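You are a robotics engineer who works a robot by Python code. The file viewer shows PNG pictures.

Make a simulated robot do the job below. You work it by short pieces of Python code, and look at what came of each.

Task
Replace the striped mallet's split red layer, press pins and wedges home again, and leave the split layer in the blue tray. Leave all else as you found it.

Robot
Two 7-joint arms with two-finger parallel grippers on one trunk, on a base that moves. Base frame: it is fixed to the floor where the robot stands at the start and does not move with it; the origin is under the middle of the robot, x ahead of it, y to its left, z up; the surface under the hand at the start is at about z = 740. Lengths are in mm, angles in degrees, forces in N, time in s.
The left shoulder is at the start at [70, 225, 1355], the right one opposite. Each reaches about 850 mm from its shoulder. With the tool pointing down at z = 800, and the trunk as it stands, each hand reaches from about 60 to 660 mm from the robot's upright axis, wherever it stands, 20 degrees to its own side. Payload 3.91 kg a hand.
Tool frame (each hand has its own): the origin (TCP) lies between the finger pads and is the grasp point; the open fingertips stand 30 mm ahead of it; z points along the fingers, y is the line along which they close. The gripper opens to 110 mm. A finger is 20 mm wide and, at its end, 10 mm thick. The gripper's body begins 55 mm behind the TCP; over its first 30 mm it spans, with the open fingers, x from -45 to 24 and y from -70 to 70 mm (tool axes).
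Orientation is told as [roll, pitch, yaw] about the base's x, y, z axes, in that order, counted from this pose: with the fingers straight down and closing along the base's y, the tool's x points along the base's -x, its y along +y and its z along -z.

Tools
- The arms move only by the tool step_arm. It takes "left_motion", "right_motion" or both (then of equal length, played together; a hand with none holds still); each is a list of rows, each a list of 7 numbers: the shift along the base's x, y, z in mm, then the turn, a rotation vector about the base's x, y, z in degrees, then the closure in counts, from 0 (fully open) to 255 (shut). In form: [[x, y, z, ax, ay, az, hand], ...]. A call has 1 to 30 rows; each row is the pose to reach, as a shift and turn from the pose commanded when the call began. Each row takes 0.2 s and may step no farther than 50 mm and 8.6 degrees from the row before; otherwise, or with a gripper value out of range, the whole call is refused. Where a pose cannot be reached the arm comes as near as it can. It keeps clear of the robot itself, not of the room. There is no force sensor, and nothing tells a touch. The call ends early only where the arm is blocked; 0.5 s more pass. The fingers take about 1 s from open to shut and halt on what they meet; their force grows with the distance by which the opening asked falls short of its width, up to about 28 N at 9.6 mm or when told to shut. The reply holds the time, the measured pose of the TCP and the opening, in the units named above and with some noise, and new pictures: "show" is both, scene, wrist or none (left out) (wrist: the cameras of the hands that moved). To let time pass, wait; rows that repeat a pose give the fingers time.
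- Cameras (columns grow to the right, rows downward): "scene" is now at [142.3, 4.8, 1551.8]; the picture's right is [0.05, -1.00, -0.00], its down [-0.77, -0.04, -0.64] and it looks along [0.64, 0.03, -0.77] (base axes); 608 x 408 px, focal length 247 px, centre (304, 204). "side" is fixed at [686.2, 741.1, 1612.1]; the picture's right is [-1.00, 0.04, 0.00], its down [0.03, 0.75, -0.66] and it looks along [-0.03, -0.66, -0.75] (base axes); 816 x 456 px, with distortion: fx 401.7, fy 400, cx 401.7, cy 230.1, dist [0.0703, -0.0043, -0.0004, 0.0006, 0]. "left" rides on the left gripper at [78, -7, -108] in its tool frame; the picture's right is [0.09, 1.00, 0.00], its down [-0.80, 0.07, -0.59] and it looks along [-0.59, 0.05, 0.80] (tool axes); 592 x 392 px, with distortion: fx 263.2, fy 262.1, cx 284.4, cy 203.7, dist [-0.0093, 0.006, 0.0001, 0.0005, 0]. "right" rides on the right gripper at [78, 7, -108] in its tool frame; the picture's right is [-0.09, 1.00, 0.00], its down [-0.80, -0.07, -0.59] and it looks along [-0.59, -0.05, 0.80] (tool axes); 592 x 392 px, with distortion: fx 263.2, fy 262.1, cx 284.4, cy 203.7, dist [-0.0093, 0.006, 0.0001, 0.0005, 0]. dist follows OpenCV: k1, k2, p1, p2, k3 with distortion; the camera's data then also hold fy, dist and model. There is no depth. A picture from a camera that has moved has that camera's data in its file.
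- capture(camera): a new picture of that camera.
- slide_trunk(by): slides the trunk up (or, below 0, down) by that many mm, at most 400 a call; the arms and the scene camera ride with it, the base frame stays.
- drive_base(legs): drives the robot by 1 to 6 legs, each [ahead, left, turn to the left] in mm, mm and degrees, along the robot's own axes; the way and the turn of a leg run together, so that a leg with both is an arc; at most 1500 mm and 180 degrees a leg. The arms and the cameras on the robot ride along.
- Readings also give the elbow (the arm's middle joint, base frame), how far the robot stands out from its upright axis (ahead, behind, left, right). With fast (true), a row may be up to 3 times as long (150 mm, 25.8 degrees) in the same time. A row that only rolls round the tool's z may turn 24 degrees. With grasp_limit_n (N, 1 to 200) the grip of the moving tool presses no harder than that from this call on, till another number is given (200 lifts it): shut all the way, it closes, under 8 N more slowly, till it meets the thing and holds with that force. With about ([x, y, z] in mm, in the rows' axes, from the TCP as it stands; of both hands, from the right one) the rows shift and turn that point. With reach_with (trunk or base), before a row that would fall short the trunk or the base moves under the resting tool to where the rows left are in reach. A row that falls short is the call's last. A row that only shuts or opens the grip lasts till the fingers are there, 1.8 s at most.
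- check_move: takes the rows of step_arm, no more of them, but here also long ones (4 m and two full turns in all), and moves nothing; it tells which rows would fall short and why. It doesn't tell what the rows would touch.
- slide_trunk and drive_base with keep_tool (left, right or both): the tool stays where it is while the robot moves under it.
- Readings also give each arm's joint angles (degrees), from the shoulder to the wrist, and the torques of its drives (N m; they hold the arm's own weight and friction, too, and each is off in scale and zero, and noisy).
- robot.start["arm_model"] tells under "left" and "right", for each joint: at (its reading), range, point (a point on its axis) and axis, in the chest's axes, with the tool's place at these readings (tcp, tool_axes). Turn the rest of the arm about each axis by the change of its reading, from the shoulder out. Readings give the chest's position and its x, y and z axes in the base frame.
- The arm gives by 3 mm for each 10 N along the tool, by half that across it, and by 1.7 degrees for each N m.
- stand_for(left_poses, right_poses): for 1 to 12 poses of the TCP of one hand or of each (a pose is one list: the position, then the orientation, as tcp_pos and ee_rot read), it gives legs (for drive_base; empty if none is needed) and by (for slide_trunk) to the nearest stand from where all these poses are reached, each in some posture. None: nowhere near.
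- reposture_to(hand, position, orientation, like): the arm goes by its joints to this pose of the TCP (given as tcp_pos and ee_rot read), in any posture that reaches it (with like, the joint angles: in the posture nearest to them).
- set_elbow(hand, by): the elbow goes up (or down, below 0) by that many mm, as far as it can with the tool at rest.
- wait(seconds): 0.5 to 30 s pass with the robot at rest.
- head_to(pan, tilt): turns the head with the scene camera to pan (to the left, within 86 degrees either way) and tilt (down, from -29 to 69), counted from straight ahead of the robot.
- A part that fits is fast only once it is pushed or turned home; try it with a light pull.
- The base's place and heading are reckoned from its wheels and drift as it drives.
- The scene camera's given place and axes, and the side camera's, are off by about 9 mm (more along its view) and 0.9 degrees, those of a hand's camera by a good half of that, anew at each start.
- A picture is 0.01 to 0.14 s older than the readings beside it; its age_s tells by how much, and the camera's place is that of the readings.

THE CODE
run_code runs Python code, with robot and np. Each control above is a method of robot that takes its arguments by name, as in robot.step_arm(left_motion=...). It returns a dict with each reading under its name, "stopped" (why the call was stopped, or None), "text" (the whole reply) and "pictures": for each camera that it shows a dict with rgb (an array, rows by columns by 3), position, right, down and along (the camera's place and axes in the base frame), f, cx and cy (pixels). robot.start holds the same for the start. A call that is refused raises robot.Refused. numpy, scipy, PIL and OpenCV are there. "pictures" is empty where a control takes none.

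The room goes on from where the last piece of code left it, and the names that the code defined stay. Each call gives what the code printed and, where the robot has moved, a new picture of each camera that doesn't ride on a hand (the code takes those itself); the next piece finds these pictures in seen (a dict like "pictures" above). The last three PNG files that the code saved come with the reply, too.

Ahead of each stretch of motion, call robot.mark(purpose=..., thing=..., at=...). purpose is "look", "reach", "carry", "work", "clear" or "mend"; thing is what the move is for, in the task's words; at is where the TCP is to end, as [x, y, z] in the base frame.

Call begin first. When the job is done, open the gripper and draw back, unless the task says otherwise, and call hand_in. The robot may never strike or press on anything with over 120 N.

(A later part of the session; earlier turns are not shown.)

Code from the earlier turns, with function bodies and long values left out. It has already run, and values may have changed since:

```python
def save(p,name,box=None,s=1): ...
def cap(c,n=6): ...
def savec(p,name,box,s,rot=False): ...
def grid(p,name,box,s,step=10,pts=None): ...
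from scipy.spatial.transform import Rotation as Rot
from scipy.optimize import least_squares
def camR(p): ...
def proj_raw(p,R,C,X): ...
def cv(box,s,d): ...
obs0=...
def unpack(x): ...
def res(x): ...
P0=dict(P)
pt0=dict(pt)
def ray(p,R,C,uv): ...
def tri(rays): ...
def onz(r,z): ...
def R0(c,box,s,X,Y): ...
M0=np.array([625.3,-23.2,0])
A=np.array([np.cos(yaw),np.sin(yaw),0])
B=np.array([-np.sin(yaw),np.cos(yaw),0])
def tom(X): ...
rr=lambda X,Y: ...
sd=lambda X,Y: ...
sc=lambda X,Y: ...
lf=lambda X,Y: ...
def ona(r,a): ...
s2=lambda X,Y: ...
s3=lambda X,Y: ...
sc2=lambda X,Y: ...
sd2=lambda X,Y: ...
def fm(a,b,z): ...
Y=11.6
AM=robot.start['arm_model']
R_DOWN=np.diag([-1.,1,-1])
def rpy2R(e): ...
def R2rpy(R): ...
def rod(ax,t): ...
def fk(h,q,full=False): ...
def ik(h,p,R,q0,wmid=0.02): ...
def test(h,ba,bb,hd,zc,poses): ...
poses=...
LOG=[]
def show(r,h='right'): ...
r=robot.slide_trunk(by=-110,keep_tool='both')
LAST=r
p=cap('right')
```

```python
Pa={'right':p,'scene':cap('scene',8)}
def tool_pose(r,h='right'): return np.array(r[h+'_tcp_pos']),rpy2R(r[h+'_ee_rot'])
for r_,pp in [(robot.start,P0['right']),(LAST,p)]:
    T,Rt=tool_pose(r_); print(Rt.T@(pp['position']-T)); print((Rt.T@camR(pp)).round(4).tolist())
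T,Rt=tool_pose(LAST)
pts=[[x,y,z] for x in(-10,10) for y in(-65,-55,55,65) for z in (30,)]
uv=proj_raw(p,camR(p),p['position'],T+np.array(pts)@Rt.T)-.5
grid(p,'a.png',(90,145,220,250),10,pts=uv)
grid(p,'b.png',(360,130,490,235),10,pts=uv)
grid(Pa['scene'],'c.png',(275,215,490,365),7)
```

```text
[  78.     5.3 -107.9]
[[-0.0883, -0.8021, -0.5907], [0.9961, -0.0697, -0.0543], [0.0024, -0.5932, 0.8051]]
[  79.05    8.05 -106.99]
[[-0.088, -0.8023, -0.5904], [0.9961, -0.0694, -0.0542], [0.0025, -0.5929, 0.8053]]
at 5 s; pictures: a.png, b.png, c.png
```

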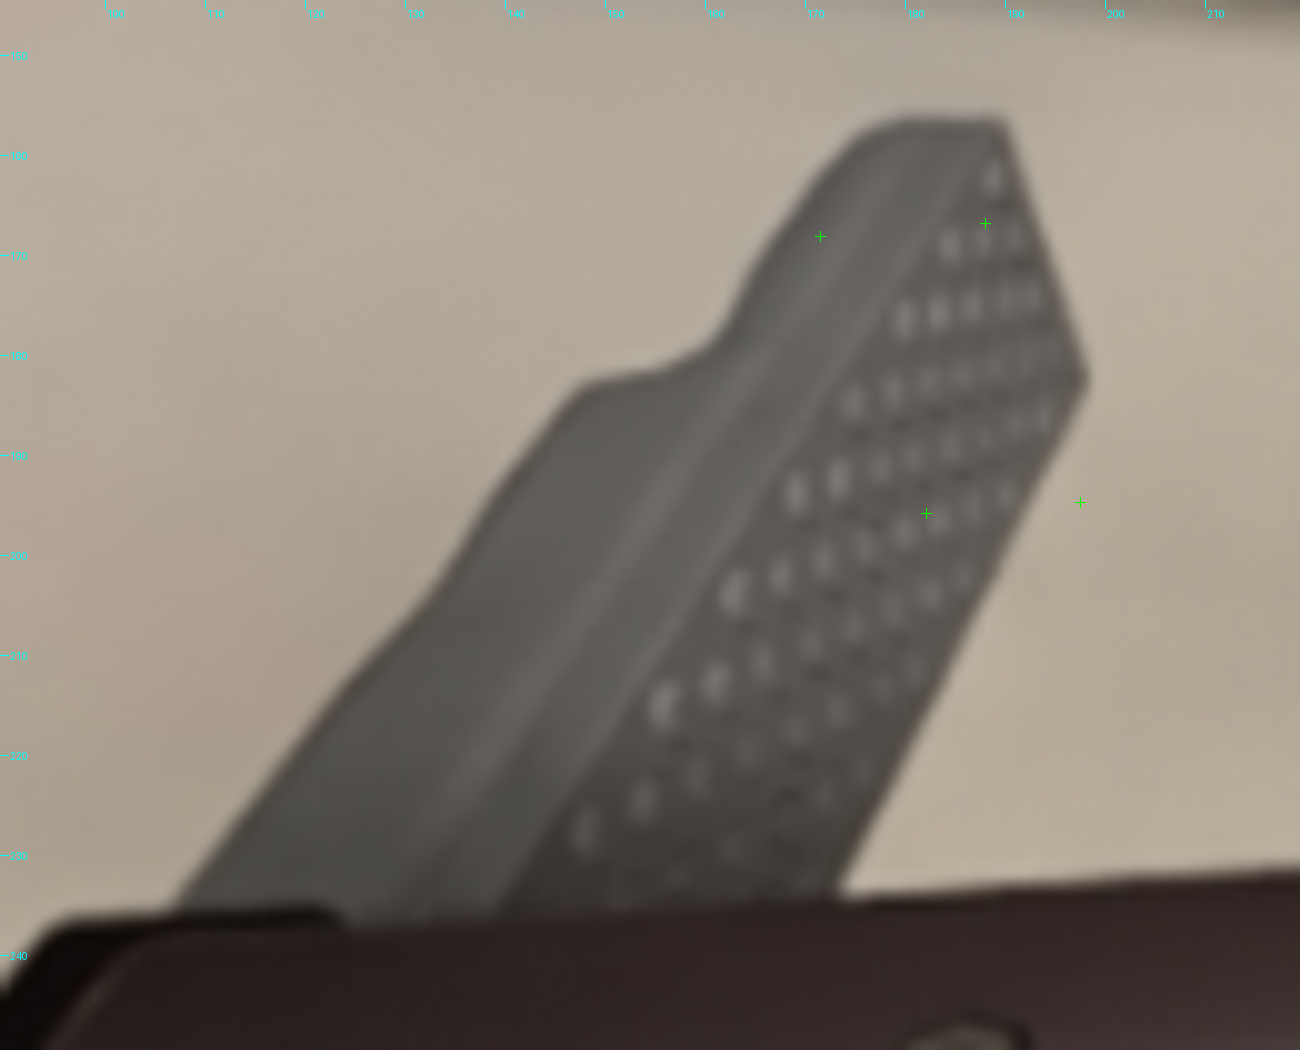

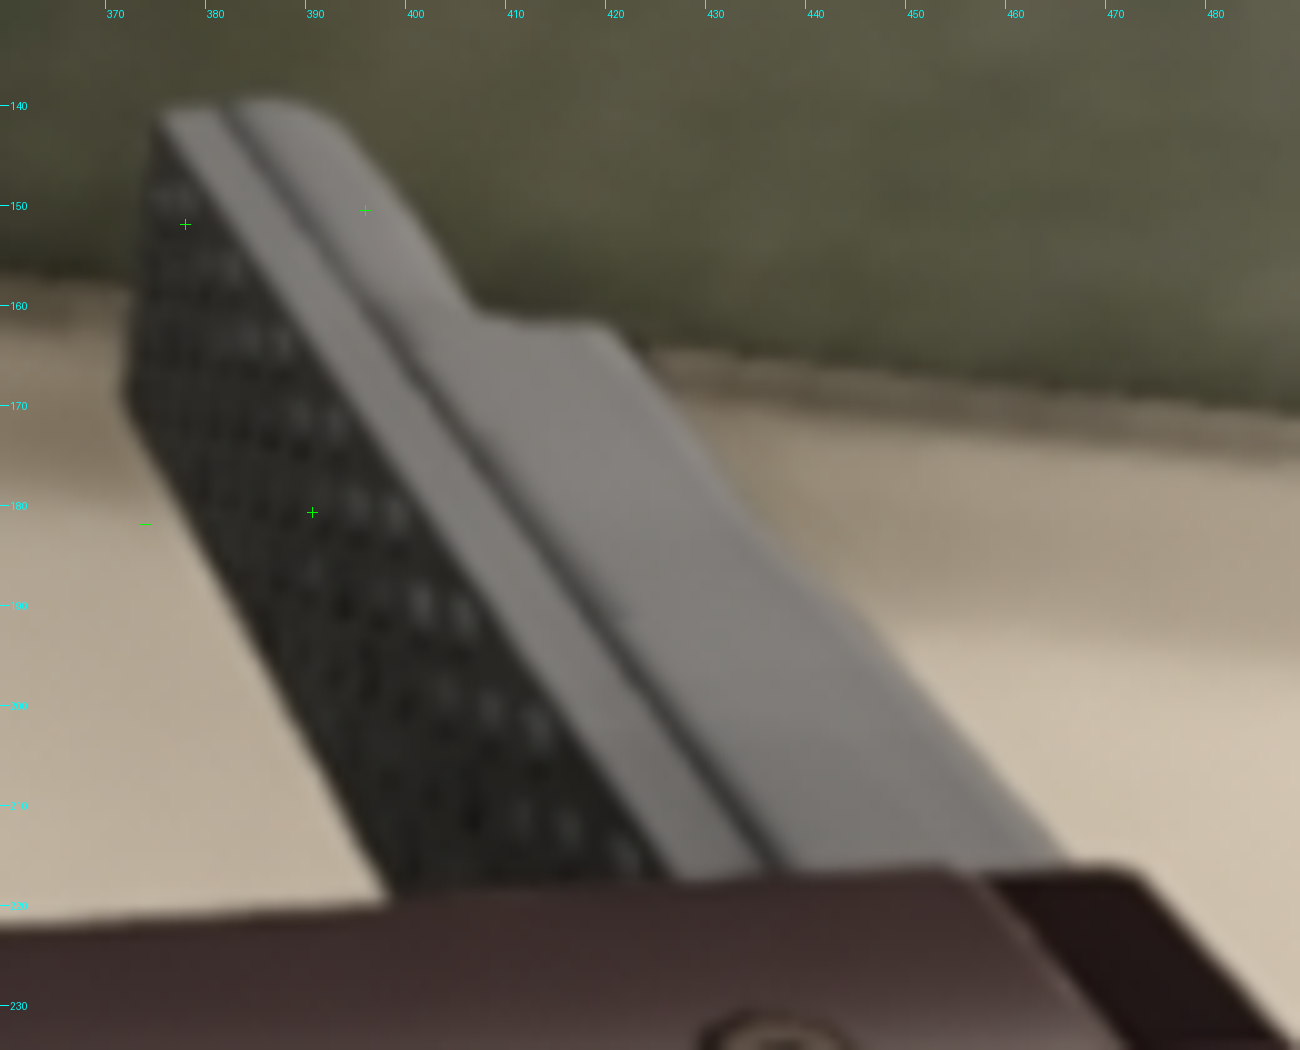

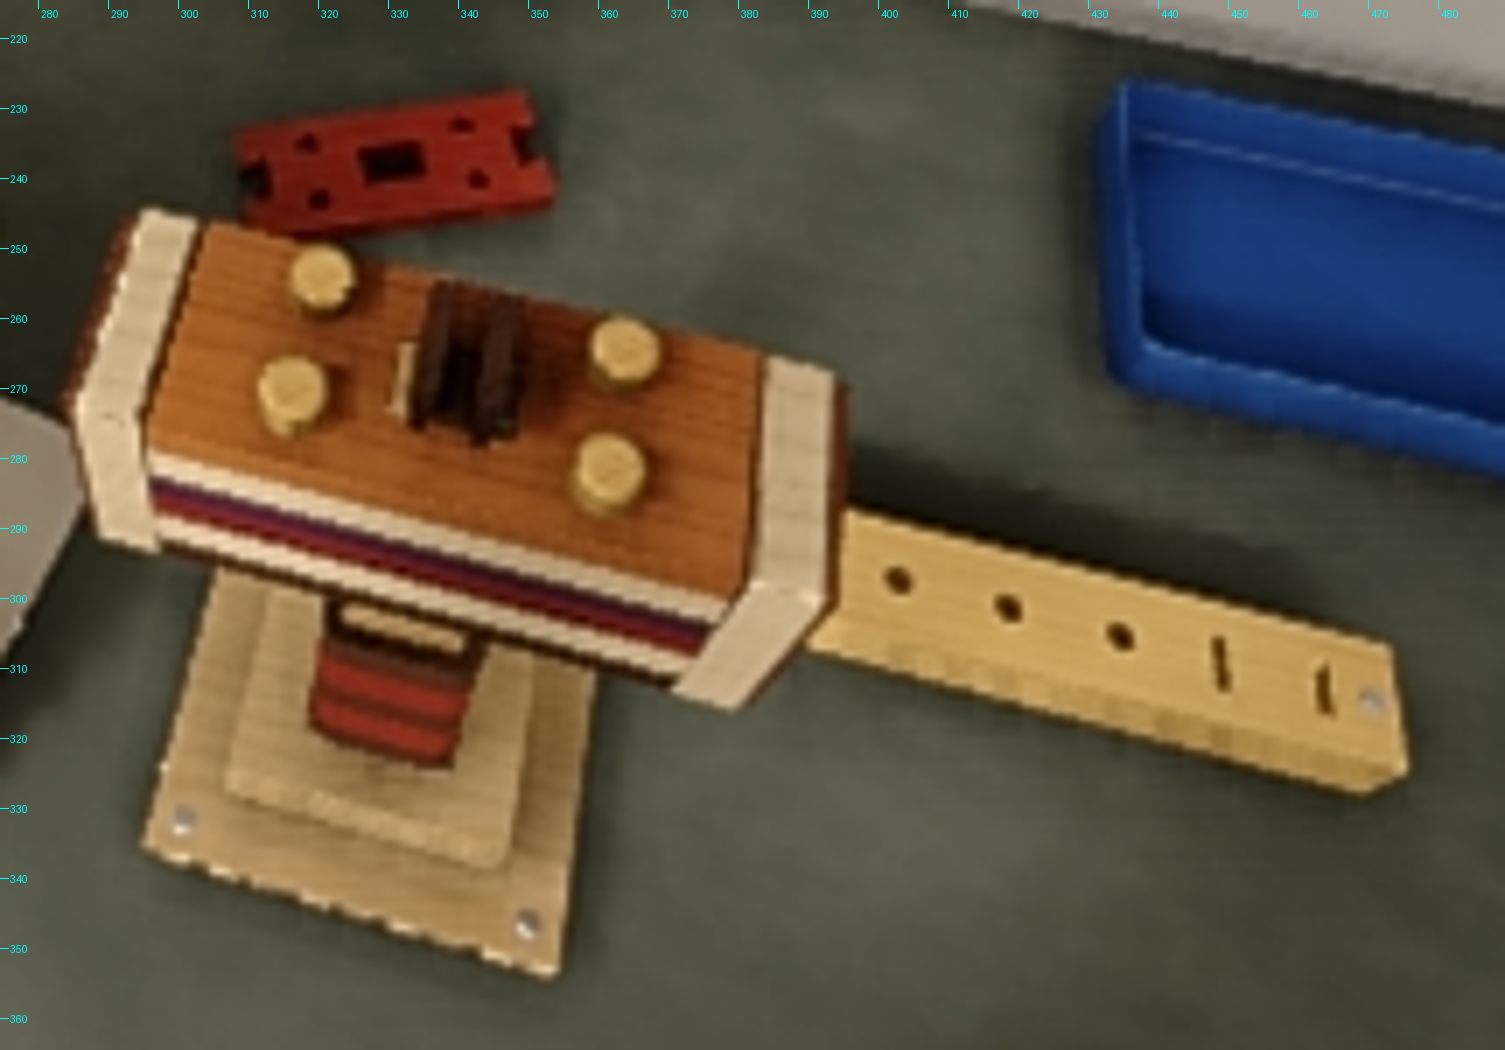

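```python
for i in range(5):
    r=robot.wait(seconds=0.5); pp=robot.capture(camera='right')['pictures']['right']
    T,Rt=tool_pose(r)
    print(r['right_tcp_pos'],r['right_ee_rot'],pp['position'],pp['along']*1000,pp['right']*1000,Rt.T@(pp['position']-T),r['right_joint torques'],r['right_joint angles'],r['right_opening'],r['chest position'])
LAST=r
```

```text
[893.1, -85.1, 1175.5] [0.1, 0.0, 23.8] [ 817.6 -109.8 1282.6] [ 561.2  190.  -805.5] [-321.9  946.7   -0.8] [  79.05    8.06 -107.09] [16.92, -0.02, 5.59, -6.14, -0.08, 0.05, 0.02] [135.8, 27.1, -127.5, 82.3, -83.9, 40.8, 133.9] 110.1 [318.7, -106.9, 1245.0]
[892.0, -85.2, 1175.1] [0.1, 0.0, 23.8] [ 817.7 -109.8 1282.5] [ 561.2  190.  -805.5] [-321.9  946.8   -0.8] [  77.91    7.66 -107.39] [16.89, -0.45, 5.64, -6.12, -0.08, 0.04, 0.04] [135.8, 27.1, -127.5, 82.3, -83.9, 40.8, 133.9] 110.1 [318.8, -106.9, 1245.0]
[892.0, -85.2, 1175.1] [0.1, 0.0, 23.8] [ 817.7 -109.8 1282.5] [ 561.2  190.  -805.5] [-321.8  946.8   -0.7] [  77.91    7.66 -107.39] [17.27, -0.32, 5.66, -5.83, -0.17, 0.04, 0.07] [135.8, 27.1, -127.5, 82.3, -83.9, 40.8, 133.9] 110.1 [318.8, -106.9, 1245.0]
[892.0, -85.2, 1175.1] [0.1, 0.0, 23.8] [ 818.3 -110.4 1282.3] [ 561.5  189.1 -805.6] [-322.1  946.7   -2.2] [  77.6     6.87 -107.19] [17.15, -0.87, 5.51, -6.08, -0.09, 0.03, 0.06] [135.8, 27.1, -127.5, 82.3, -83.9, 40.8, 133.9] 110.1 [318.8, -106.9, 1245.0]
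[892.0, -85.2, 1175.1] [0.1, 0.0, 23.8] [ 818.3 -110.4 1282.3] [ 561.5  189.1 -805.6] [-322.2  946.7   -2.2] [  77.6     6.87 -107.19] [17.16, -0.48, 5.71, -5.79, -0.05, 0.08, 0.07] [135.8, 27.1, -127.5, 82.3, -83.9, 40.8, 133.9] 110.1 [318.8, -106.9, 1245.0]
at 8 s; pictures: scene, side
```

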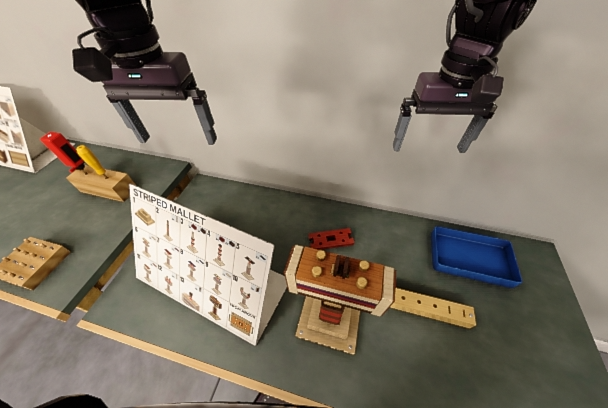

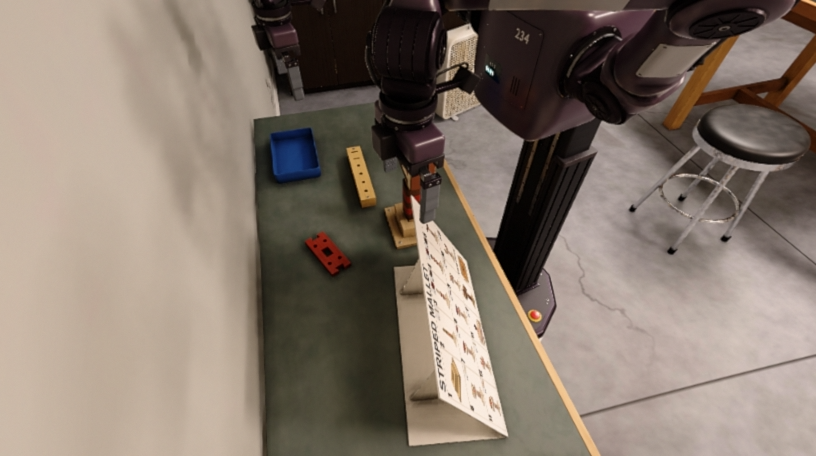

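```python
CMD={'right':np.array([892.5,-85.2,1175.4,0.1,0.0,23.8]),'left':np.array([661.5,305.5,1219.8,0,0.2,23.8])}
GRIP={'right':0,'left':0}
def cnt(w): return float(np.clip(255*(1-w/110.),0,255))
def plan(h,wps,acc=500.):
    # wps: dict(p=pose6, v=mm/s on the way there, r=blend radius at this point, g=closure at this point)
    W=np.array([1,1,1,5.,5.,5.])
    Pn=[np.r_[CMD[h],GRIP[h]]];vs=[];rs=[0]
    for w in wps:
        Pn.append(np.r_[w['p'],w.get('g',Pn[-1][6])]);vs.append(w.get('v',200));rs.append(w.get('r',0))
    Pn=np.array(Pn)
    dist=lambda a,b:max(np.linalg.norm((a-b)[:3]),np.linalg.norm((a-b)[3:6])*5.5,1e-6)
    L=[dist(Pn[i],Pn[i+1]) for i in range(len(wps))]; rs[-1]=0
    S=[Pn[0]];Vm=[0]
    def add(fn,l,v0,v1):
        n=max(2,int(l/0.5))
        for k in range(1,n+1): S.append(fn(k/n));Vm.append(v0+(v1-v0)*k/n)
    for i in range(len(wps)):
        r0=min(rs[i],L[i]*.5,L[i-1]*.5 if i else 0); r1=min(rs[i+1],L[i]*.5,L[i+1]*.5 if i+1<len(L) else 0)
        a=Pn[i]+(Pn[i+1]-Pn[i])*r0/L[i]; b=Pn[i+1]-(Pn[i+1]-Pn[i])*r1/L[i]
        if L[i]-r0-r1>1e-7: add(lambda t:a+(b-a)*t,L[i]-r0-r1,vs[i],vs[i])
        if r1>0:
            c=Pn[i+1]+(Pn[i+2]-Pn[i+1])*r1/L[i+1]; m=Pn[i+1]
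            add(lambda t:(1-t)**2*b+2*t*(1-t)*m+t*t*c,2*r1,vs[i],vs[i+1])
        elif i+1<len(L):
            d0=(Pn[i+1]-Pn[i])[:3];d1=(Pn[i+2]-Pn[i+1])[:3]
            cs=d0@d1/(np.linalg.norm(d0)*np.linalg.norm(d1)+1e-9)
            Vm[-1]=min(vs[i],vs[i+1]) if cs>.95 else 8
    S=np.array(S);Vm=np.array(Vm,float);Vm[-1]=0
    ds=np.array([dist(S[i],S[i+1]) for i in range(len(S)-1)])
    for i in range(len(ds)): Vm[i+1]=min(Vm[i+1],np.sqrt(Vm[i]**2+2*acc*ds[i]))
    for i in range(len(ds)-1,-1,-1): Vm[i]=min(Vm[i],np.sqrt(Vm[i+1]**2+2*acc*ds[i]))
    t=np.r_[0,np.cumsum(2*ds/(Vm[:-1]+Vm[1:]+1e-9))]
    n=max(1,int(np.ceil(t[-1]/.2-.05))); tt=np.arange(1,n+1)*t[-1]/n
    return np.stack([np.interp(tt,t,S[:,k]) for k in range(7)],1)
def rows_of(h,Q):
    R0_=rpy2R(CMD[h][3:]); 
    return [[*map(float,q[:3]-CMD[h][:3]),*map(float,np.degrees(Rot.from_matrix(rpy2R(q[3:6])@R0_.T).as_rotvec())),int(round(q[6]))] for q in Q]
def run(Q,h='right',quiet=False,**kw):
    global LAST
    for i in range(0,len(Q),30):
        q=Q[i:i+30]; r=robot.step_arm(**{h+'_motion':rows_of(h,q)},**kw); LAST=r
        CMD[h]=q[-1][:6].copy(); GRIP[h]=int(round(q[-1][6]))
        LOG.append((CMD[h].copy(),GRIP[h],{k:v for k,v in r.items() if k!='pictures'}))
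        if r['stopped'] or 'short' in r['text']: print('!!',r['text']); raise RuntimeError('stopped')
    if not quiet: rep(h)
    return r
def rep(h='right'):
    r=LAST;T=np.array(r[h+'_tcp_pos'])
    print('t',r['clock'],'cmd',tom(CMD[h][:3]),'meas-cmd',tom(T)-tom(CMD[h][:3]),'drot',(np.array(r[h+'_ee_rot'])-CMD[h][3:]+180)%360-180,'open',r[h+'_opening'],'tq',r[h+'_joint torques'])
def go(*wps,h='right',acc=500.,**kw): return run(plan(h,list(wps),acc),h,**kw)
def pose(a,b,z,yw,ro=0,pi=0): return np.r_[fm(a,b,z),ro,pi,Y+yw]
def W(a,b,z,yw,**k): return dict(p=pose(a,b,z,yw),**k)
def grip(g,h='right',**kw): return run(np.array([np.r_[CMD[h],g]]),h,**kw)
VIEWS={}
def snap(name,n=6,h='right'):
    p=cap(h,n); p['r']={k:v for k,v in LAST.items() if k!='pictures'}; p['cmd']=CMD[h].copy(); VIEWS[name]=p; return p
snap('v1')
Q=plan('right',[W(0,-9,1135,90,g=cnt(46))])
print(len(Q)); print(robot.check_move(right_motion=rows_of('right',Q))['text'])
robot.mark(purpose='reach',thing='right wedge',at=list(fm(0,-9,1084)))
run(Q); print(LAST['text'])
p=snap('v2');save(p,'r.png',None,2.5)
```

```text
13
every row is in reach
t 12.3 cmd [   0.   -9. 1135.] meas-cmd [-1.82 -1.86 -1.1 ] drot [0.  0.4 0.2] open 45.9 tq [10.52, 2.29, 4.73, -6.55, -0.12, 0.07, 0.1]
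clock: 12.3
left_tcp_pos: [661.6, 306.3, 1219.6]
left_ee_rot: [0.0, 0.2, 23.8]
left_opening: 110.0
left_joint angles: [150.5, 31.5, -135.1, 93.2, -84.0, 47.6, 133.6]
left_joint torques: [8.6, -3.92, 5.59, -5.32, 0.03, 0.08, -0.03]
left_elbow: [358.2, 312.7, 1467.5]
right_tcp_pos: [625.7, -34.2, 1133.9]
right_ee_rot: [0.0, 0.4, 101.8]
right_opening: 45.9
right_joint angles: [147.6, 25.5, -111.0, 130.4, -59.2, 42.4, 119.1]
right_joint torques: [10.52, 2.29, 4.73, -6.55, -0.12, 0.07, 0.1]
right_elbow: [656.7, -329.6, 1476.2]
right joints allow a turn about the tool's z of: [50.0, -300.0]
trunk travel left (down, up): [-740.0, 200.0]
robot x, y, heading: [314.1, -108.6, 23.7]
stands out: [537.0, 265.0, 451.0, 406.0]
chest position: [318.9, -107.3, 1244.2]
chest axes: [[0.9148, 0.4038, -0.0035], [-0.4038, 0.9148, -0.0005], [0.003, 0.0019, 1.0]]
head pan, tilt: [3.0, 49.8]
at 12 s; pictures: scene, side, r.png
```

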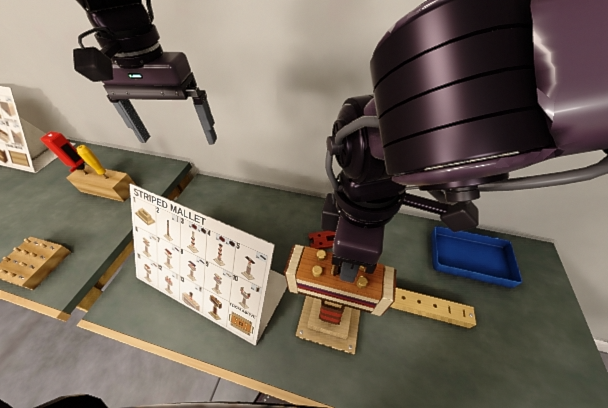

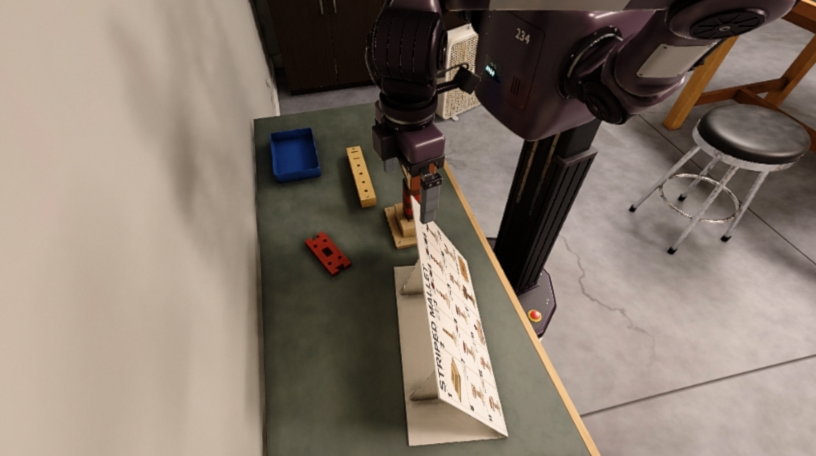

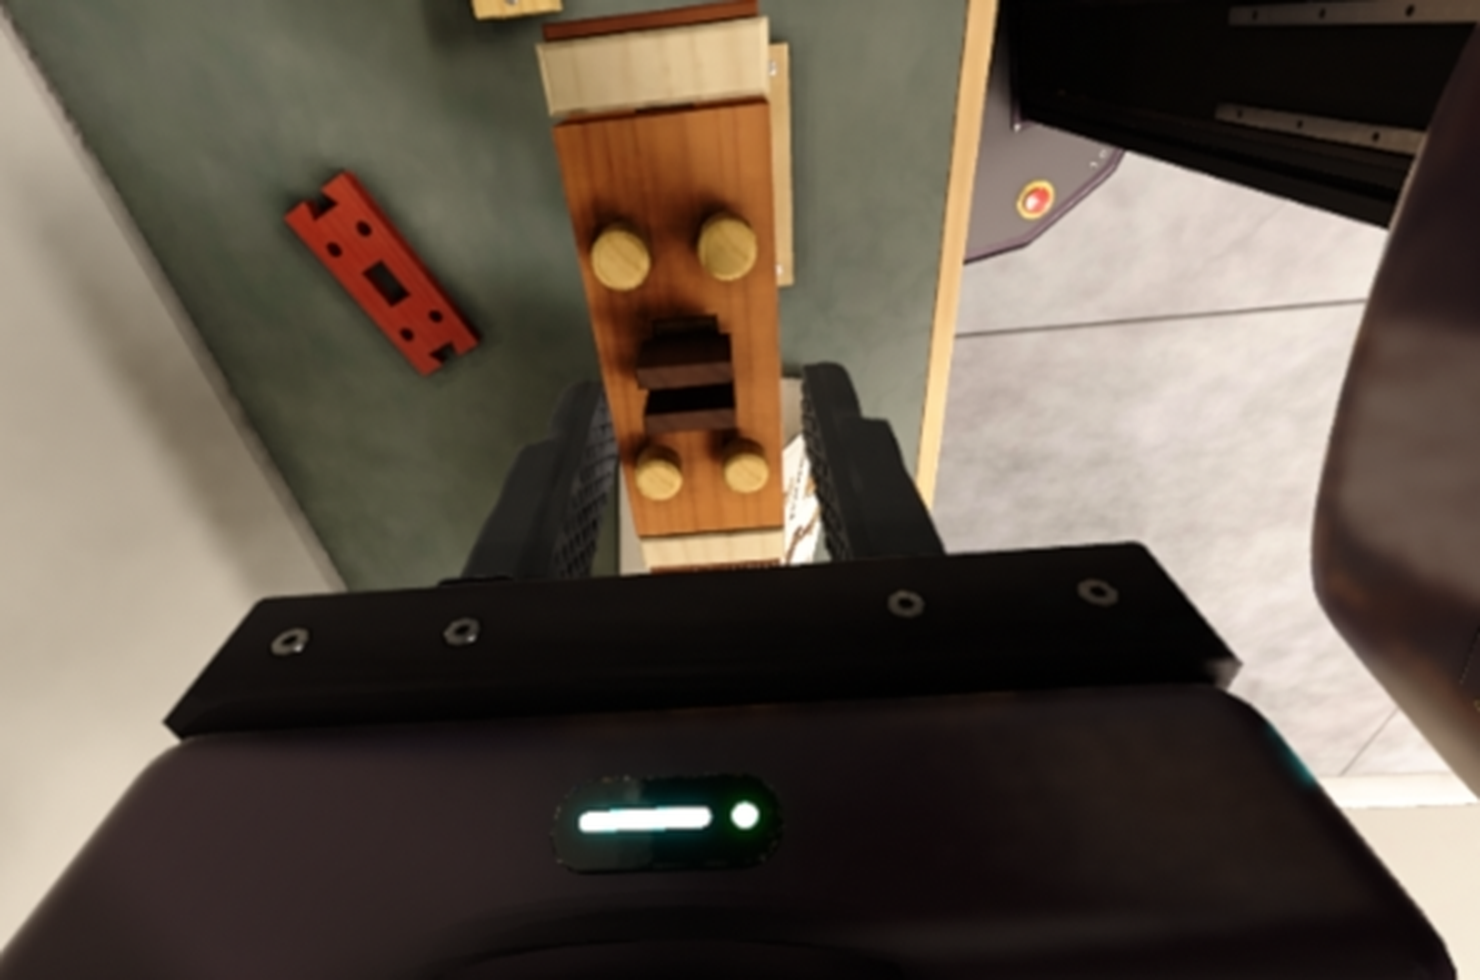

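```python
p=snap('v2',10)
def gam(p,g=0.6):
    q=dict(p);q['rgb']=(255*(p['rgb']/255.)**g).astype(np.uint8);return q
grid(gam(p),'a.png',(200,0,340,125),9)
grid(gam(p),'b.png',(200,115,360,240),9)
grid(p,'c.png',(105,60,205,160),10)
```

```text
at 12 s; pictures: a.png, b.png, c.png
```

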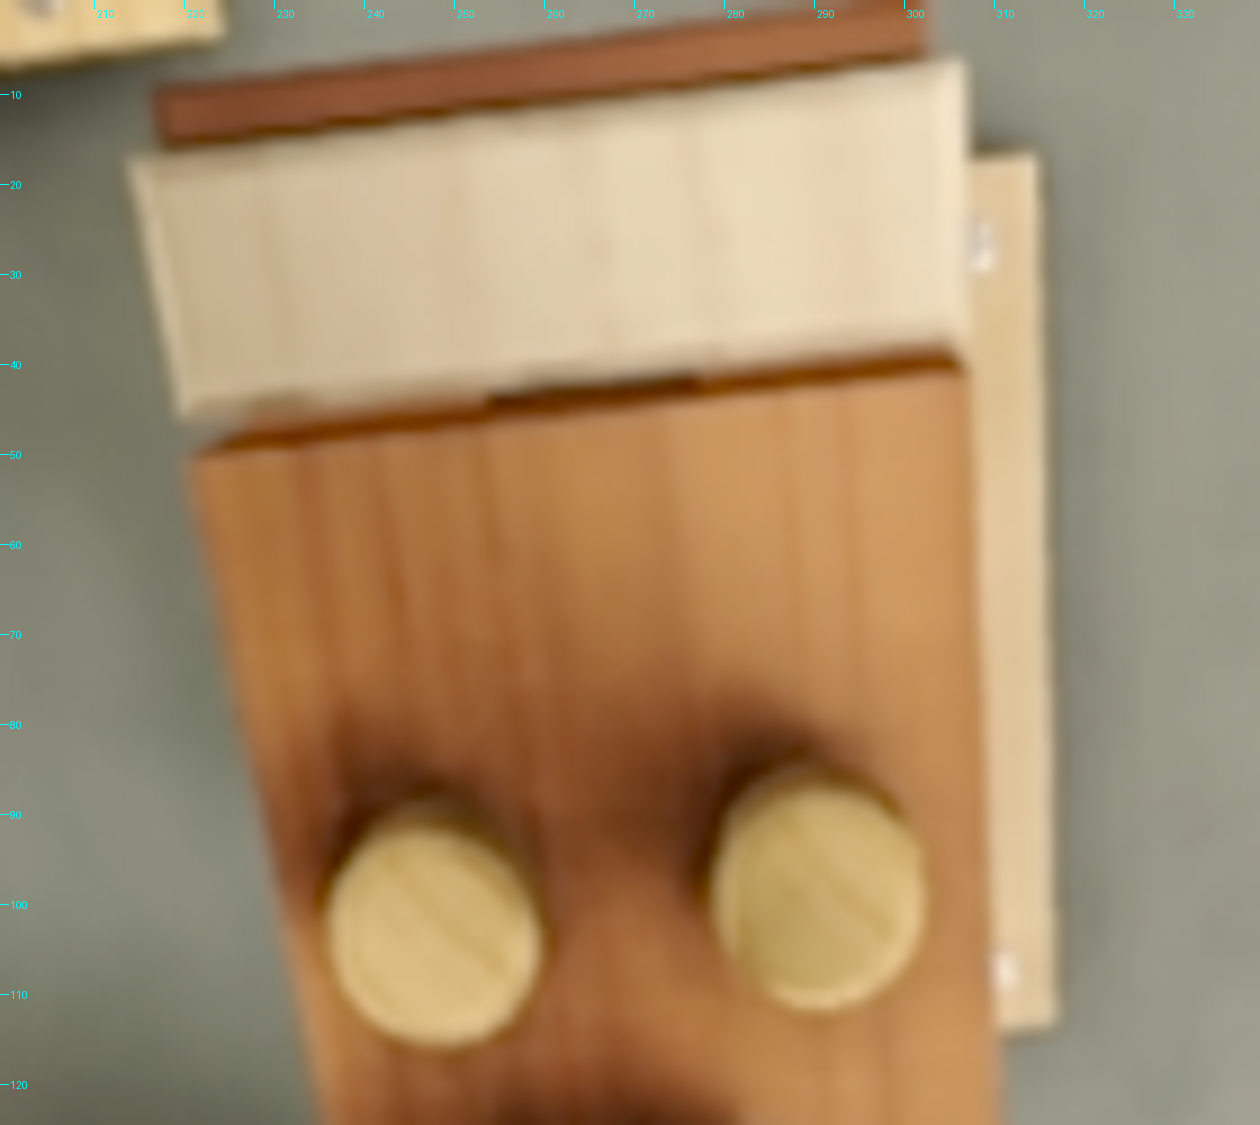

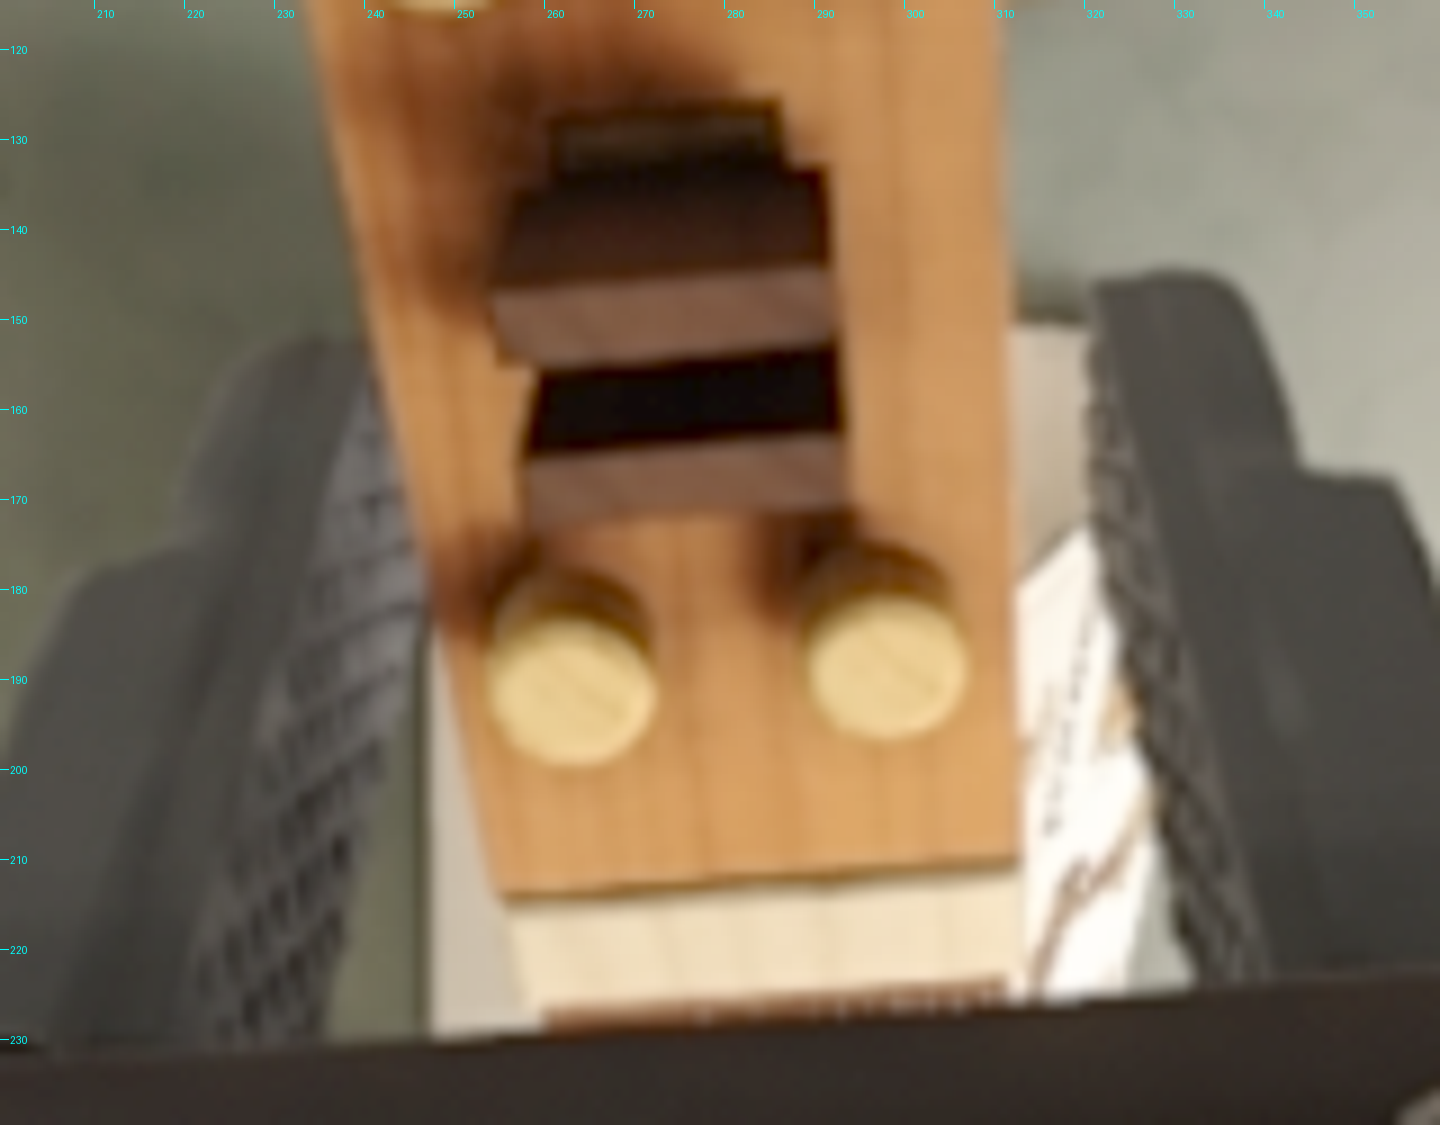

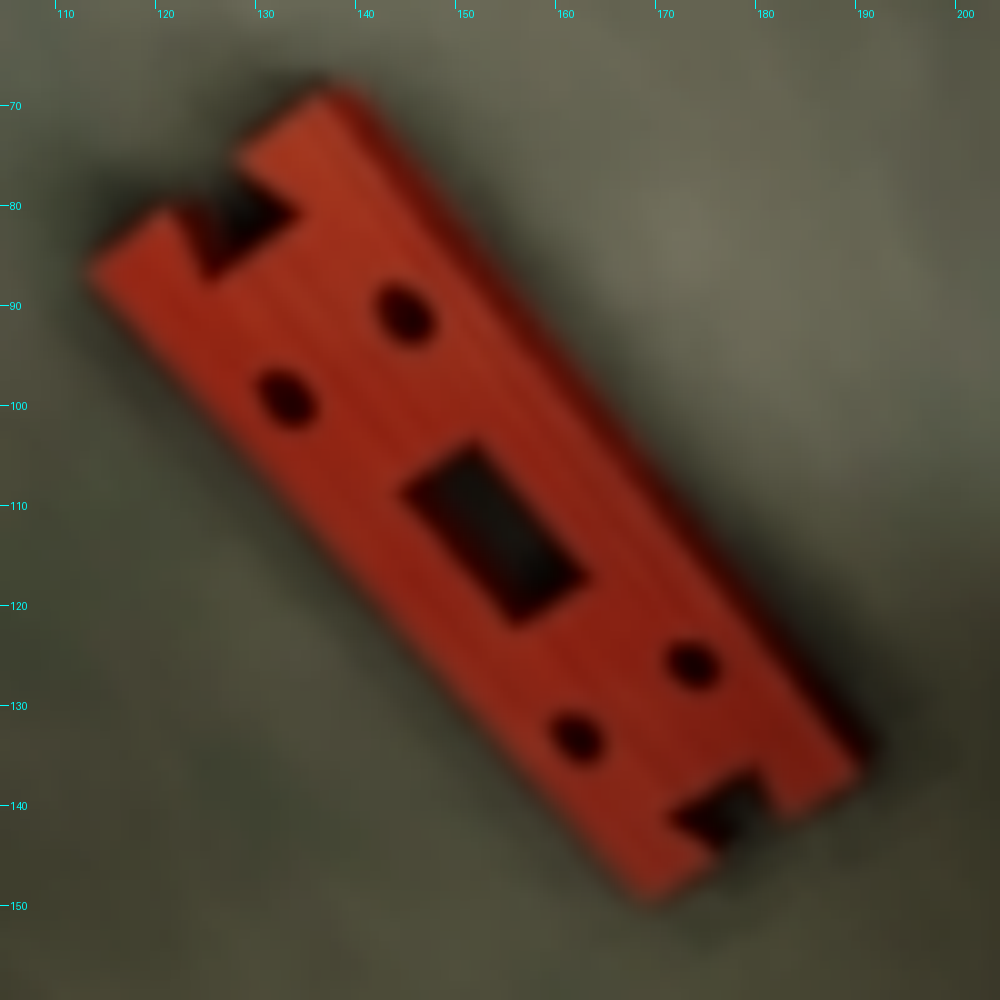

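```python
MT0=np.array([78.2,7.0,-107.5]); MR0=Rot.from_matrix(np.array([[-0.0882,-0.8022,-0.5905],[0.9961,-0.0695,-0.0542],[0.0024,-0.5930,0.8052]])).as_matrix()
def dR(v): return Rot.from_rotvec(np.radians(v)).as_matrix()
def tool_meas(p,r=None):
    r=r or p['r']; T,Rt=tool_pose(r); Rc=camR(p)@MR0.T
    Rm=Rot.from_matrix(np.array([Rt,Rc])).mean().as_matrix()
    return (T+p['position']-Rm@MT0)/2,Rm
def blob(p,uv,rad=4,dark=True):
    g=p['rgb'].astype(float).sum(2); u,v=uv
    for it in range(3):
        yy,xx=np.mgrid[int(v)-rad-2:int(v)+rad+3,int(u)-rad-2:int(u)+rad+3]; d=np.hypot(xx+.5-u,yy+.5-v); G=g[yy,xx]
        ring=np.median(G[(d>rad)&(d<rad+1.5)]); w=(ring-G) if dark else (G-ring); w=np.where(d<=rad,w,0); w=np.clip(w-.25*w.max(),0,.5*w.max())
        u,v=((xx+.5)*w).sum()/w.sum(),((yy+.5)*w).sum()/w.sum()
    return (u,v)
VIEWS['v0']=dict(P0['right'],r={k:v for k,v in robot.start.items() if k not in('pictures','arm_model')})
OB={}
OB['v0']=dict(obs0['right'])
OB['v1']={k:blob(VIEWS['v1'],(x/2,y/2)) for k,(x,y) in dict(r1=(699,145),r2=(704,178),r3=(781,119),r4=(783,154)).items()}
OB['v2']={k:blob(VIEWS['v2'],(105+x/10,60+y/10),5) for k,(x,y) in dict(r1=(406,315),r2=(287,399),r3=(693,665),r4=(578,738)).items()}
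OB['v2'].update(cv((200,0),9,dict(pFR=(435,938),pNR=(820,897)))); OB['v2'].update(cv((200,115),9,dict(pFL=(572,692),pNL=(888,667))))
FIX={'scene0':(P0['scene'],obs0['scene'],True),'left0':(P0['left'],obs0['left'],True),'side0':(P0['side'],dict(obs0['side'],**cv((295,225),16,dict(r2=(326,339),r1=(478,250),r3=(716,521),r4=(555,615)))),True),
 'scene1':(Pa['scene'],cv((275,215),7,dict(pFL=(322,276),pNL=(293,390),pFR=(626,349),pNR=(610,468),h2=(899,580),h3=(1008,608),h4=(1120,637),s1=(1221,664),s2=(1325,690),cNL=(184,821),cNR=(527,924),r1=(478,179),r2=(461,124),r3=(319,199),r4=(307,143),rc=(392,162))),False)}
FING=[((10,-55,30),(90+100.3,145+11.8)),((-10,-55,30),(90+109.0,145+37.8)),((10,55,30),(360+16.0,130+10.8)),((-10,55,30),(360+12.0,130+39.8)),((10,22.95,30),(200+1095/9,115+287/9))]
FLINE=[((-10,-55),(90+84.0,145+89.8)),((10,-55),(90+49.5,145+91.5)),((-10,55),(360+39.0,130+90.3)),((10,55),(360+68.0,130+87.8))]
def ba(useF=True):
    names=sorted({k for d in OB.values() for k in d}|{k for f in FIX.values() for k in f[1]}); vs=list(OB); fs=list(FIX)
    TM={v:tool_meas(VIEWS[v]) for v in vs}
    def un(x):
        i=6+3+2; vv={v:x[i+6*j:i+6*j+6] for j,v in enumerate(vs)}; i+=6*len(vs)
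        ff={v:x[i+6*j:i+6*j+6] for j,v in enumerate(fs)}; i+=6*len(fs)
        return x[:6],x[6:9],x[9:11],vv,ff,{n:x[i+3*j:i+3*j+3] for j,n in enumerate(names)}
    def f(x):
        m,od,fg,vv,ff,pt=un(x); MT=MT0+m[:3];MR=MR0@dR(m[3:]); r=list(m[:3]/4)+list(m[3:]/.5)+[od[0]/4,od[1]/4,od[2]/.5,fg[0]/.5,fg[1]/.5]
        Ro=dR([0,0,od[2]]); c0=np.array([314,-108,0.]); mv=lambda C:Ro@(C-c0)+c0+[od[0],od[1],0]
        for v in vs:
            T,Rt=TM[v]; T=T+vv[v][:3];Rt=dR(vv[v][3:])@Rt
            if v=='v0': T=mv(T);Rt=Ro@Rt
            r+=list(vv[v][:3]/.4)+list(vv[v][3:]/.06)
            X=np.array([pt[n] for n in OB[v]]); r+=list(((proj_raw(VIEWS[v],Rt@MR,T+Rt@MT,X)-np.array(list(OB[v].values())))/.25).ravel())
        for v in fs:
            p,o,old=FIX[v]; R=camR(p)@dR(ff[v][3:]);C=p['position']+ff[v][:3]
            if old: C=mv(C);R=Ro@R
            k=.6 if v=='left0' else 1
            r+=list(ff[v][:3]/(6*k))+list(ff[v][3:]/(.6*k))
            X=np.array([pt[n] for n in o]); r+=list(((proj_raw(p,R,C,X)-np.array(list(o.values())))/.35).ravel())
        r+=list((ff['scene0']-ff['scene1'])[3:]/.1)
        if useF:
            pp=VIEWS['v1']
            for X,uv in FING: r+=list((proj_raw(pp,MR,MT,[X[0]+np.sign(X[0])*fg[0],X[1],X[2]+fg[1]])[0]-uv)/.4)
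            for X,uv in FLINE:
                a,b=proj_raw(pp,MR,MT,[[X[0]+np.sign(X[0])*fg[0],X[1],z] for z in(-5,-25)]); d=(b-a)/np.linalg.norm(b-a); e=np.array(uv)-a; r.append((d[0]*e[1]-d[1]*e[0])/.4)
        return np.array(r)
    x0=np.r_[np.zeros(11+6*len(vs)+6*len(fs)),np.concatenate([pt0.get(n,np.array([820,93,751.])) for n in names])]
    s=least_squares(f,x0,loss='soft_l1'); sd=np.sqrt(np.diag(np.linalg.inv(s.jac.T@s.jac)))
    return s,un(s.x),un(sd)
for uf in (False,True):
    s,(m,od,fg,vv,ff,pt),SD=ba(uf)
    print('cost',s.cost,len(s.fun),'mount',m,'sd',SD[0],'odo',od,'fg',fg)
    print({v:vv[v] for v in vv}); print(ff)
    for n in pt: print(n,tom(pt[n]),SD[5][n])
print(s.fun[-14:])
```

```text
cost 16.386167083558433 216 mount [-1.29  2.14 -5.8  -0.33 -0.44  0.1 ] sd [1.31 1.68 3.6  0.13 0.23 0.21] odo [ 1.1  -0.19  0.21] fg [-0.  0.]
{'v0': array([-0.03,  0.  , -0.06, -0.01, -0.  ,  0.01]), 'v1': array([ 0.01, -0.01,  0.02,  0.  , -0.  , -0.  ]), 'v2': array([-0.04,  0.03,  0.08, -0.  ,  0.  , -0.01])}
{'scene0': array([-1.08, -8.85,  0.74, -0.3 , -1.01, -0.  ]), 'left0': array([ 4.06,  2.08, -6.53, -0.14,  0.17, -0.48]), 'side0': array([ 4.91, -0.81,  0.32, -0.6 ,  0.07,  0.5 ]), 'scene1': array([ 3.27, -7.66,  0.34, -0.31, -1.02, -0.02])}
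cFL [ 53.76  63.1  746.45] [1.66 2.07 5.61]
cFR [ 54.36 -63.49 746.85] [1.53 1.6  5.82]
cNL [-42.03  61.75 746.84] [1.54 1.99 5.54]
cNR [-41.48 -64.31 746.16] [1.3  1.49 5.72]
h1 [ 107.56 -140.23  767.93] [1.72 1.47 5.98]
h2 [ 108.16 -180.52  767.22] [1.77 1.42 6.18]
h3 [ 108.48 -220.68  767.51] [1.89 1.5  6.39]
h4 [ 108.78 -260.76  767.35] [2.04 1.67 6.62]
pFL [  20.38   37.14 1059.16] [1.42 1.69 4.05]
pFR [  20.62  -36.73 1059.48] [1.33 1.36 4.16]
pNL [  -9.98   37.09 1059.37] [1.37 1.69 4.04]
pNR [  -9.25  -37.13 1059.61] [1.28 1.35 4.15]
r1 [252.89   6.76 748.75] [1.78 1.76 5.63]
r2 [280.71  19.03 748.37] [1.94 1.88 5.64]
r3 [222.92  74.58 748.49] [1.81 2.   5.52]
r4 [250.74  86.84 748.17] [1.95 2.1  5.5 ]
rc [251.86  46.3  748.  ] [2.09 2.12 5.66]
s1 [ 108.47 -295.81  767.98] [2.19 1.9  6.83]
s2 [ 109.15 -331.96  767.52] [2.36 2.2  7.07]
cost 25.267931401579226 230 mount [-2.48  1.71 -6.37 -0.28 -0.26  0.06] sd [0.23 0.48 0.65 0.1  0.17 0.1 ] odo [-0.73 -0.08  0.17] fg [-0.53  0.03]
{'v0': array([-0.06, -0.02, -0.09, -0.02, -0.  ,  0.01]), 'v1': array([-0.09, -0.02, -0.  , -0.  ,  0.01,  0.  ]), 'v2': array([ 0.08,  0.04,  0.11,  0.  , -0.02, -0.02])}
{'scene0': array([-0.27, -8.42,  2.11, -0.36, -1.1 , -0.04]), 'left0': array([ 4.83,  3.47, -5.96, -0.05,  0.28, -0.58]), 'side0': array([ 4.55,  1.59,  2.22, -0.7 , -0.01,  0.33]), 'scene1': array([ 3.18, -6.62,  0.96, -0.38, -1.12, -0.06])}
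cFL [ 53.46  64.99 744.98] [1.2  1.5  3.31]
cFR [ 54.35 -61.75 745.28] [1.18 0.96 3.38]
cNL [-42.79  63.62 746.11] [1.06 1.32 3.32]
cNR [-41.95 -62.79 744.99] [0.98 0.86 3.52]
h1 [ 107.97 -138.76  766.12] [1.42 0.97 3.56]
h2 [ 108.64 -179.24  765.28] [1.51 0.99 3.78]
h3 [ 109.06 -219.58  765.43] [1.67 1.15 4.01]
h4 [ 109.46 -259.85  765.13] [1.85 1.38 4.25]
pFL [  20.35   38.76 1058.84] [0.5  1.14 1.6 ]
pFR [  20.8   -35.32 1058.93] [0.45 0.69 1.79]
pNL [ -10.13   38.69 1059.03] [0.54 1.1  1.59]
pNR [  -9.22  -35.78 1059.09] [0.47 0.66 1.81]
r1 [253.39   8.66 746.58] [1.25 1.29 2.86]
r2 [281.3   21.04 746.17] [1.36 1.38 2.86]
r3 [223.08  76.69 746.53] [1.23 1.48 2.74]
r4 [250.99  89.06 746.2 ] [1.32 1.56 2.71]
rc [252.17  48.45 746.12] [1.6  1.6  3.12]
s1 [ 109.24 -295.07  765.64] [2.02 1.64 4.48]
s2 [ 110.02 -331.4   765.06] [2.2  1.96 4.73]
[ 0.89 -0.16  1.28  0.9  -0.1   1.45  1.19  0.31 -3.3  -2.37 -0.24 -0.61  0.95 -0.62]
at 12 s; pictures: none, as the robot has not moved
```

```python
MT=MT0+m[:3];MR=MR0@dR(m[3:])
def setframe(c,yw):
    global M0,A,B,Y
    Y=yw;M0=np.array([c[0],c[1],0]);y=np.radians(Y);A=np.array([np.cos(y),np.sin(y),0]);B=np.array([-np.sin(y),np.cos(y),0])
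setframe(np.mean([pt[k] for k in['pFL','pFR','pNL','pNR']],0),12.1)
PT=dict(pt)
def campose(v):
    T,Rt=tool_meas(VIEWS[v]); return Rt@MR,T+Rt@MT
def RV(v,box,s,X,Y_): return ray(VIEWS[v],*campose(v),(box[0]+X/s,box[1]+Y_/s))
for n in PT: print(n,tom(PT[n]))
print('orange')
for q in [(190,458),(968,368)]: print(tom(onz(RV('v2',(200,0),9,*q),1047)))
for q in [(503,897),(1020,860),(550,118),(780,98),(518,190),(828,166)]: print(tom(onz(RV('v2',(200,115),9,*q),1047)))
print('cap')
for q in [(128,158),(968,58),(180,418),(968,350),(152,88),(932,0)]: print(tom(onz(RV('v2',(200,0),9,*q),1047)))
for z in (1070,1074):
  print('wedges',z)
  for q in [(492,290),(828,266),(835,341),(500,366),(527,461),(845,433),(850,505),(530,530)]: print(tom(onz(RV('v2',(200,115),9,*q),z)))
print('tool',tom(tool_meas(VIEWS['v2'])[0]),R2rpy(tool_meas(VIEWS['v2'])[1]))
```

```text
cFL [ 48.56  62.98 744.98]
cFR [ 48.35 -63.76 745.28]
cNL [-47.69  62.45 746.11]
cNR [-47.96 -63.96 744.99]
h1 [ 101.29 -141.24  766.12]
h2 [ 101.61 -181.72  765.28]
h3 [ 101.68 -222.07  765.43]
h4 [ 101.73 -262.33  765.13]
pFL [  15.23   37.04 1058.84]
pFR [  15.02  -37.04 1058.93]
pNL [ -15.25   37.23 1059.03]
pNR [ -14.99  -37.24 1059.09]
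r1 [247.99   4.9  746.58]
r2 [276.01  17.05 746.17]
r3 [218.28  73.2  746.53]
r4 [246.29  85.33 746.2 ]
rc [247.12  44.71 746.12]
s1 [ 101.2  -297.55  765.64]
s2 [ 101.66 -333.89  765.06]
orange
[  28.76  -69.9  1047.  ]
[ -28.66  -69.97 1047.  ]
[  28.28   70.8  1047.  ]
[ -27.77   70.94 1047.  ]
[  10.16  -14.96 1047.  ]
[  -9.9   -14.81 1047.  ]
[  13.96   -8.74 1047.  ]
[ -13.54   -8.31 1047.  ]
cap
[  28.71  -88.18 1047.  ]
[ -29.48  -88.01 1047.  ]
[  28.88  -72.49 1047.  ]
[ -28.71  -71.08 1047.  ]
[  26.08  -91.86 1047.  ]
[ -27.22  -91.37 1047.  ]
wedges 1070
[  13.91   -9.53 1070.  ]
[ -13.18   -9.   1070.  ]
[ -13.22   -2.42 1070.  ]
[  14.36   -2.82 1070.  ]
[  13.52    6.12 1070.  ]
[ -13.39    6.03 1070.  ]
[ -13.29   12.93 1070.  ]
[  14.3    12.77 1070.  ]
wedges 1074
[  13.23  -11.27 1074.  ]
[ -13.24  -10.75 1074.  ]
[ -13.28   -4.32 1074.  ]
[  13.67   -4.71 1074.  ]
[  12.85    4.02 1074.  ]
[ -13.45    3.94 1074.  ]
[ -13.35   10.69 1074.  ]
[  13.61   10.53 1074.  ]
tool [  -7.16  -11.74 1133.45] [  0.04   0.29 101.76]
at 12 s; pictures: none, as the robot has not moved
```

```python
def truepose(v):
    T,Rt=tool_meas(VIEWS[v]); return np.r_[T,R2rpy(Rt)]
def wrap(d): d=np.array(d,float); d[3:]=(d[3:]+180)%360-180; return d
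OFF=wrap(truepose('v2')-CMD['right']); print(OFF)
def W(a,b,z,yw,ro=0,pi=0,**k): return dict(p=pose(a,b,z,yw,ro,pi)-OFF,**k)
def rep(h='right'):
    r=LAST;T=np.array(r[h+'_tcp_pos']); e=np.array(r[h+'_ee_rot'])
    print('t',r['clock'],'aim',tom((CMD[h]+OFF)[:3]),'meas',tom(T),'rot',e[:2],round((e[2]-Y+90)%360-90,1),'open',r[h+'_opening'],'tq',r[h+'_joint torques'])
go(W(0,-9,1112,90,r=10,v=100),W(0,-9,1083,90,v=60))
p=snap('v3',10); print(tom(truepose('v3')[:3]),truepose('v3')[3:])
grid(gam(p),'a.png',(180,0,400,240),5)
```

```text
[-1.33 -1.51 -1.55  0.04  0.29  0.16]
t 13.7 aim [  -0.   -9. 1083.] meas [   0.3    -7.58 1084.1 ] rot [ 0.2 -0.1] 89.7 open 45.9 tq [10.95, 2.13, 4.32, -5.45, -0.03, 0.0, 0.12]
[  -0.17   -7.45 1083.51] [  0.27  -0.1  101.81]
at 14 s; pictures: scene, side, a.png
```

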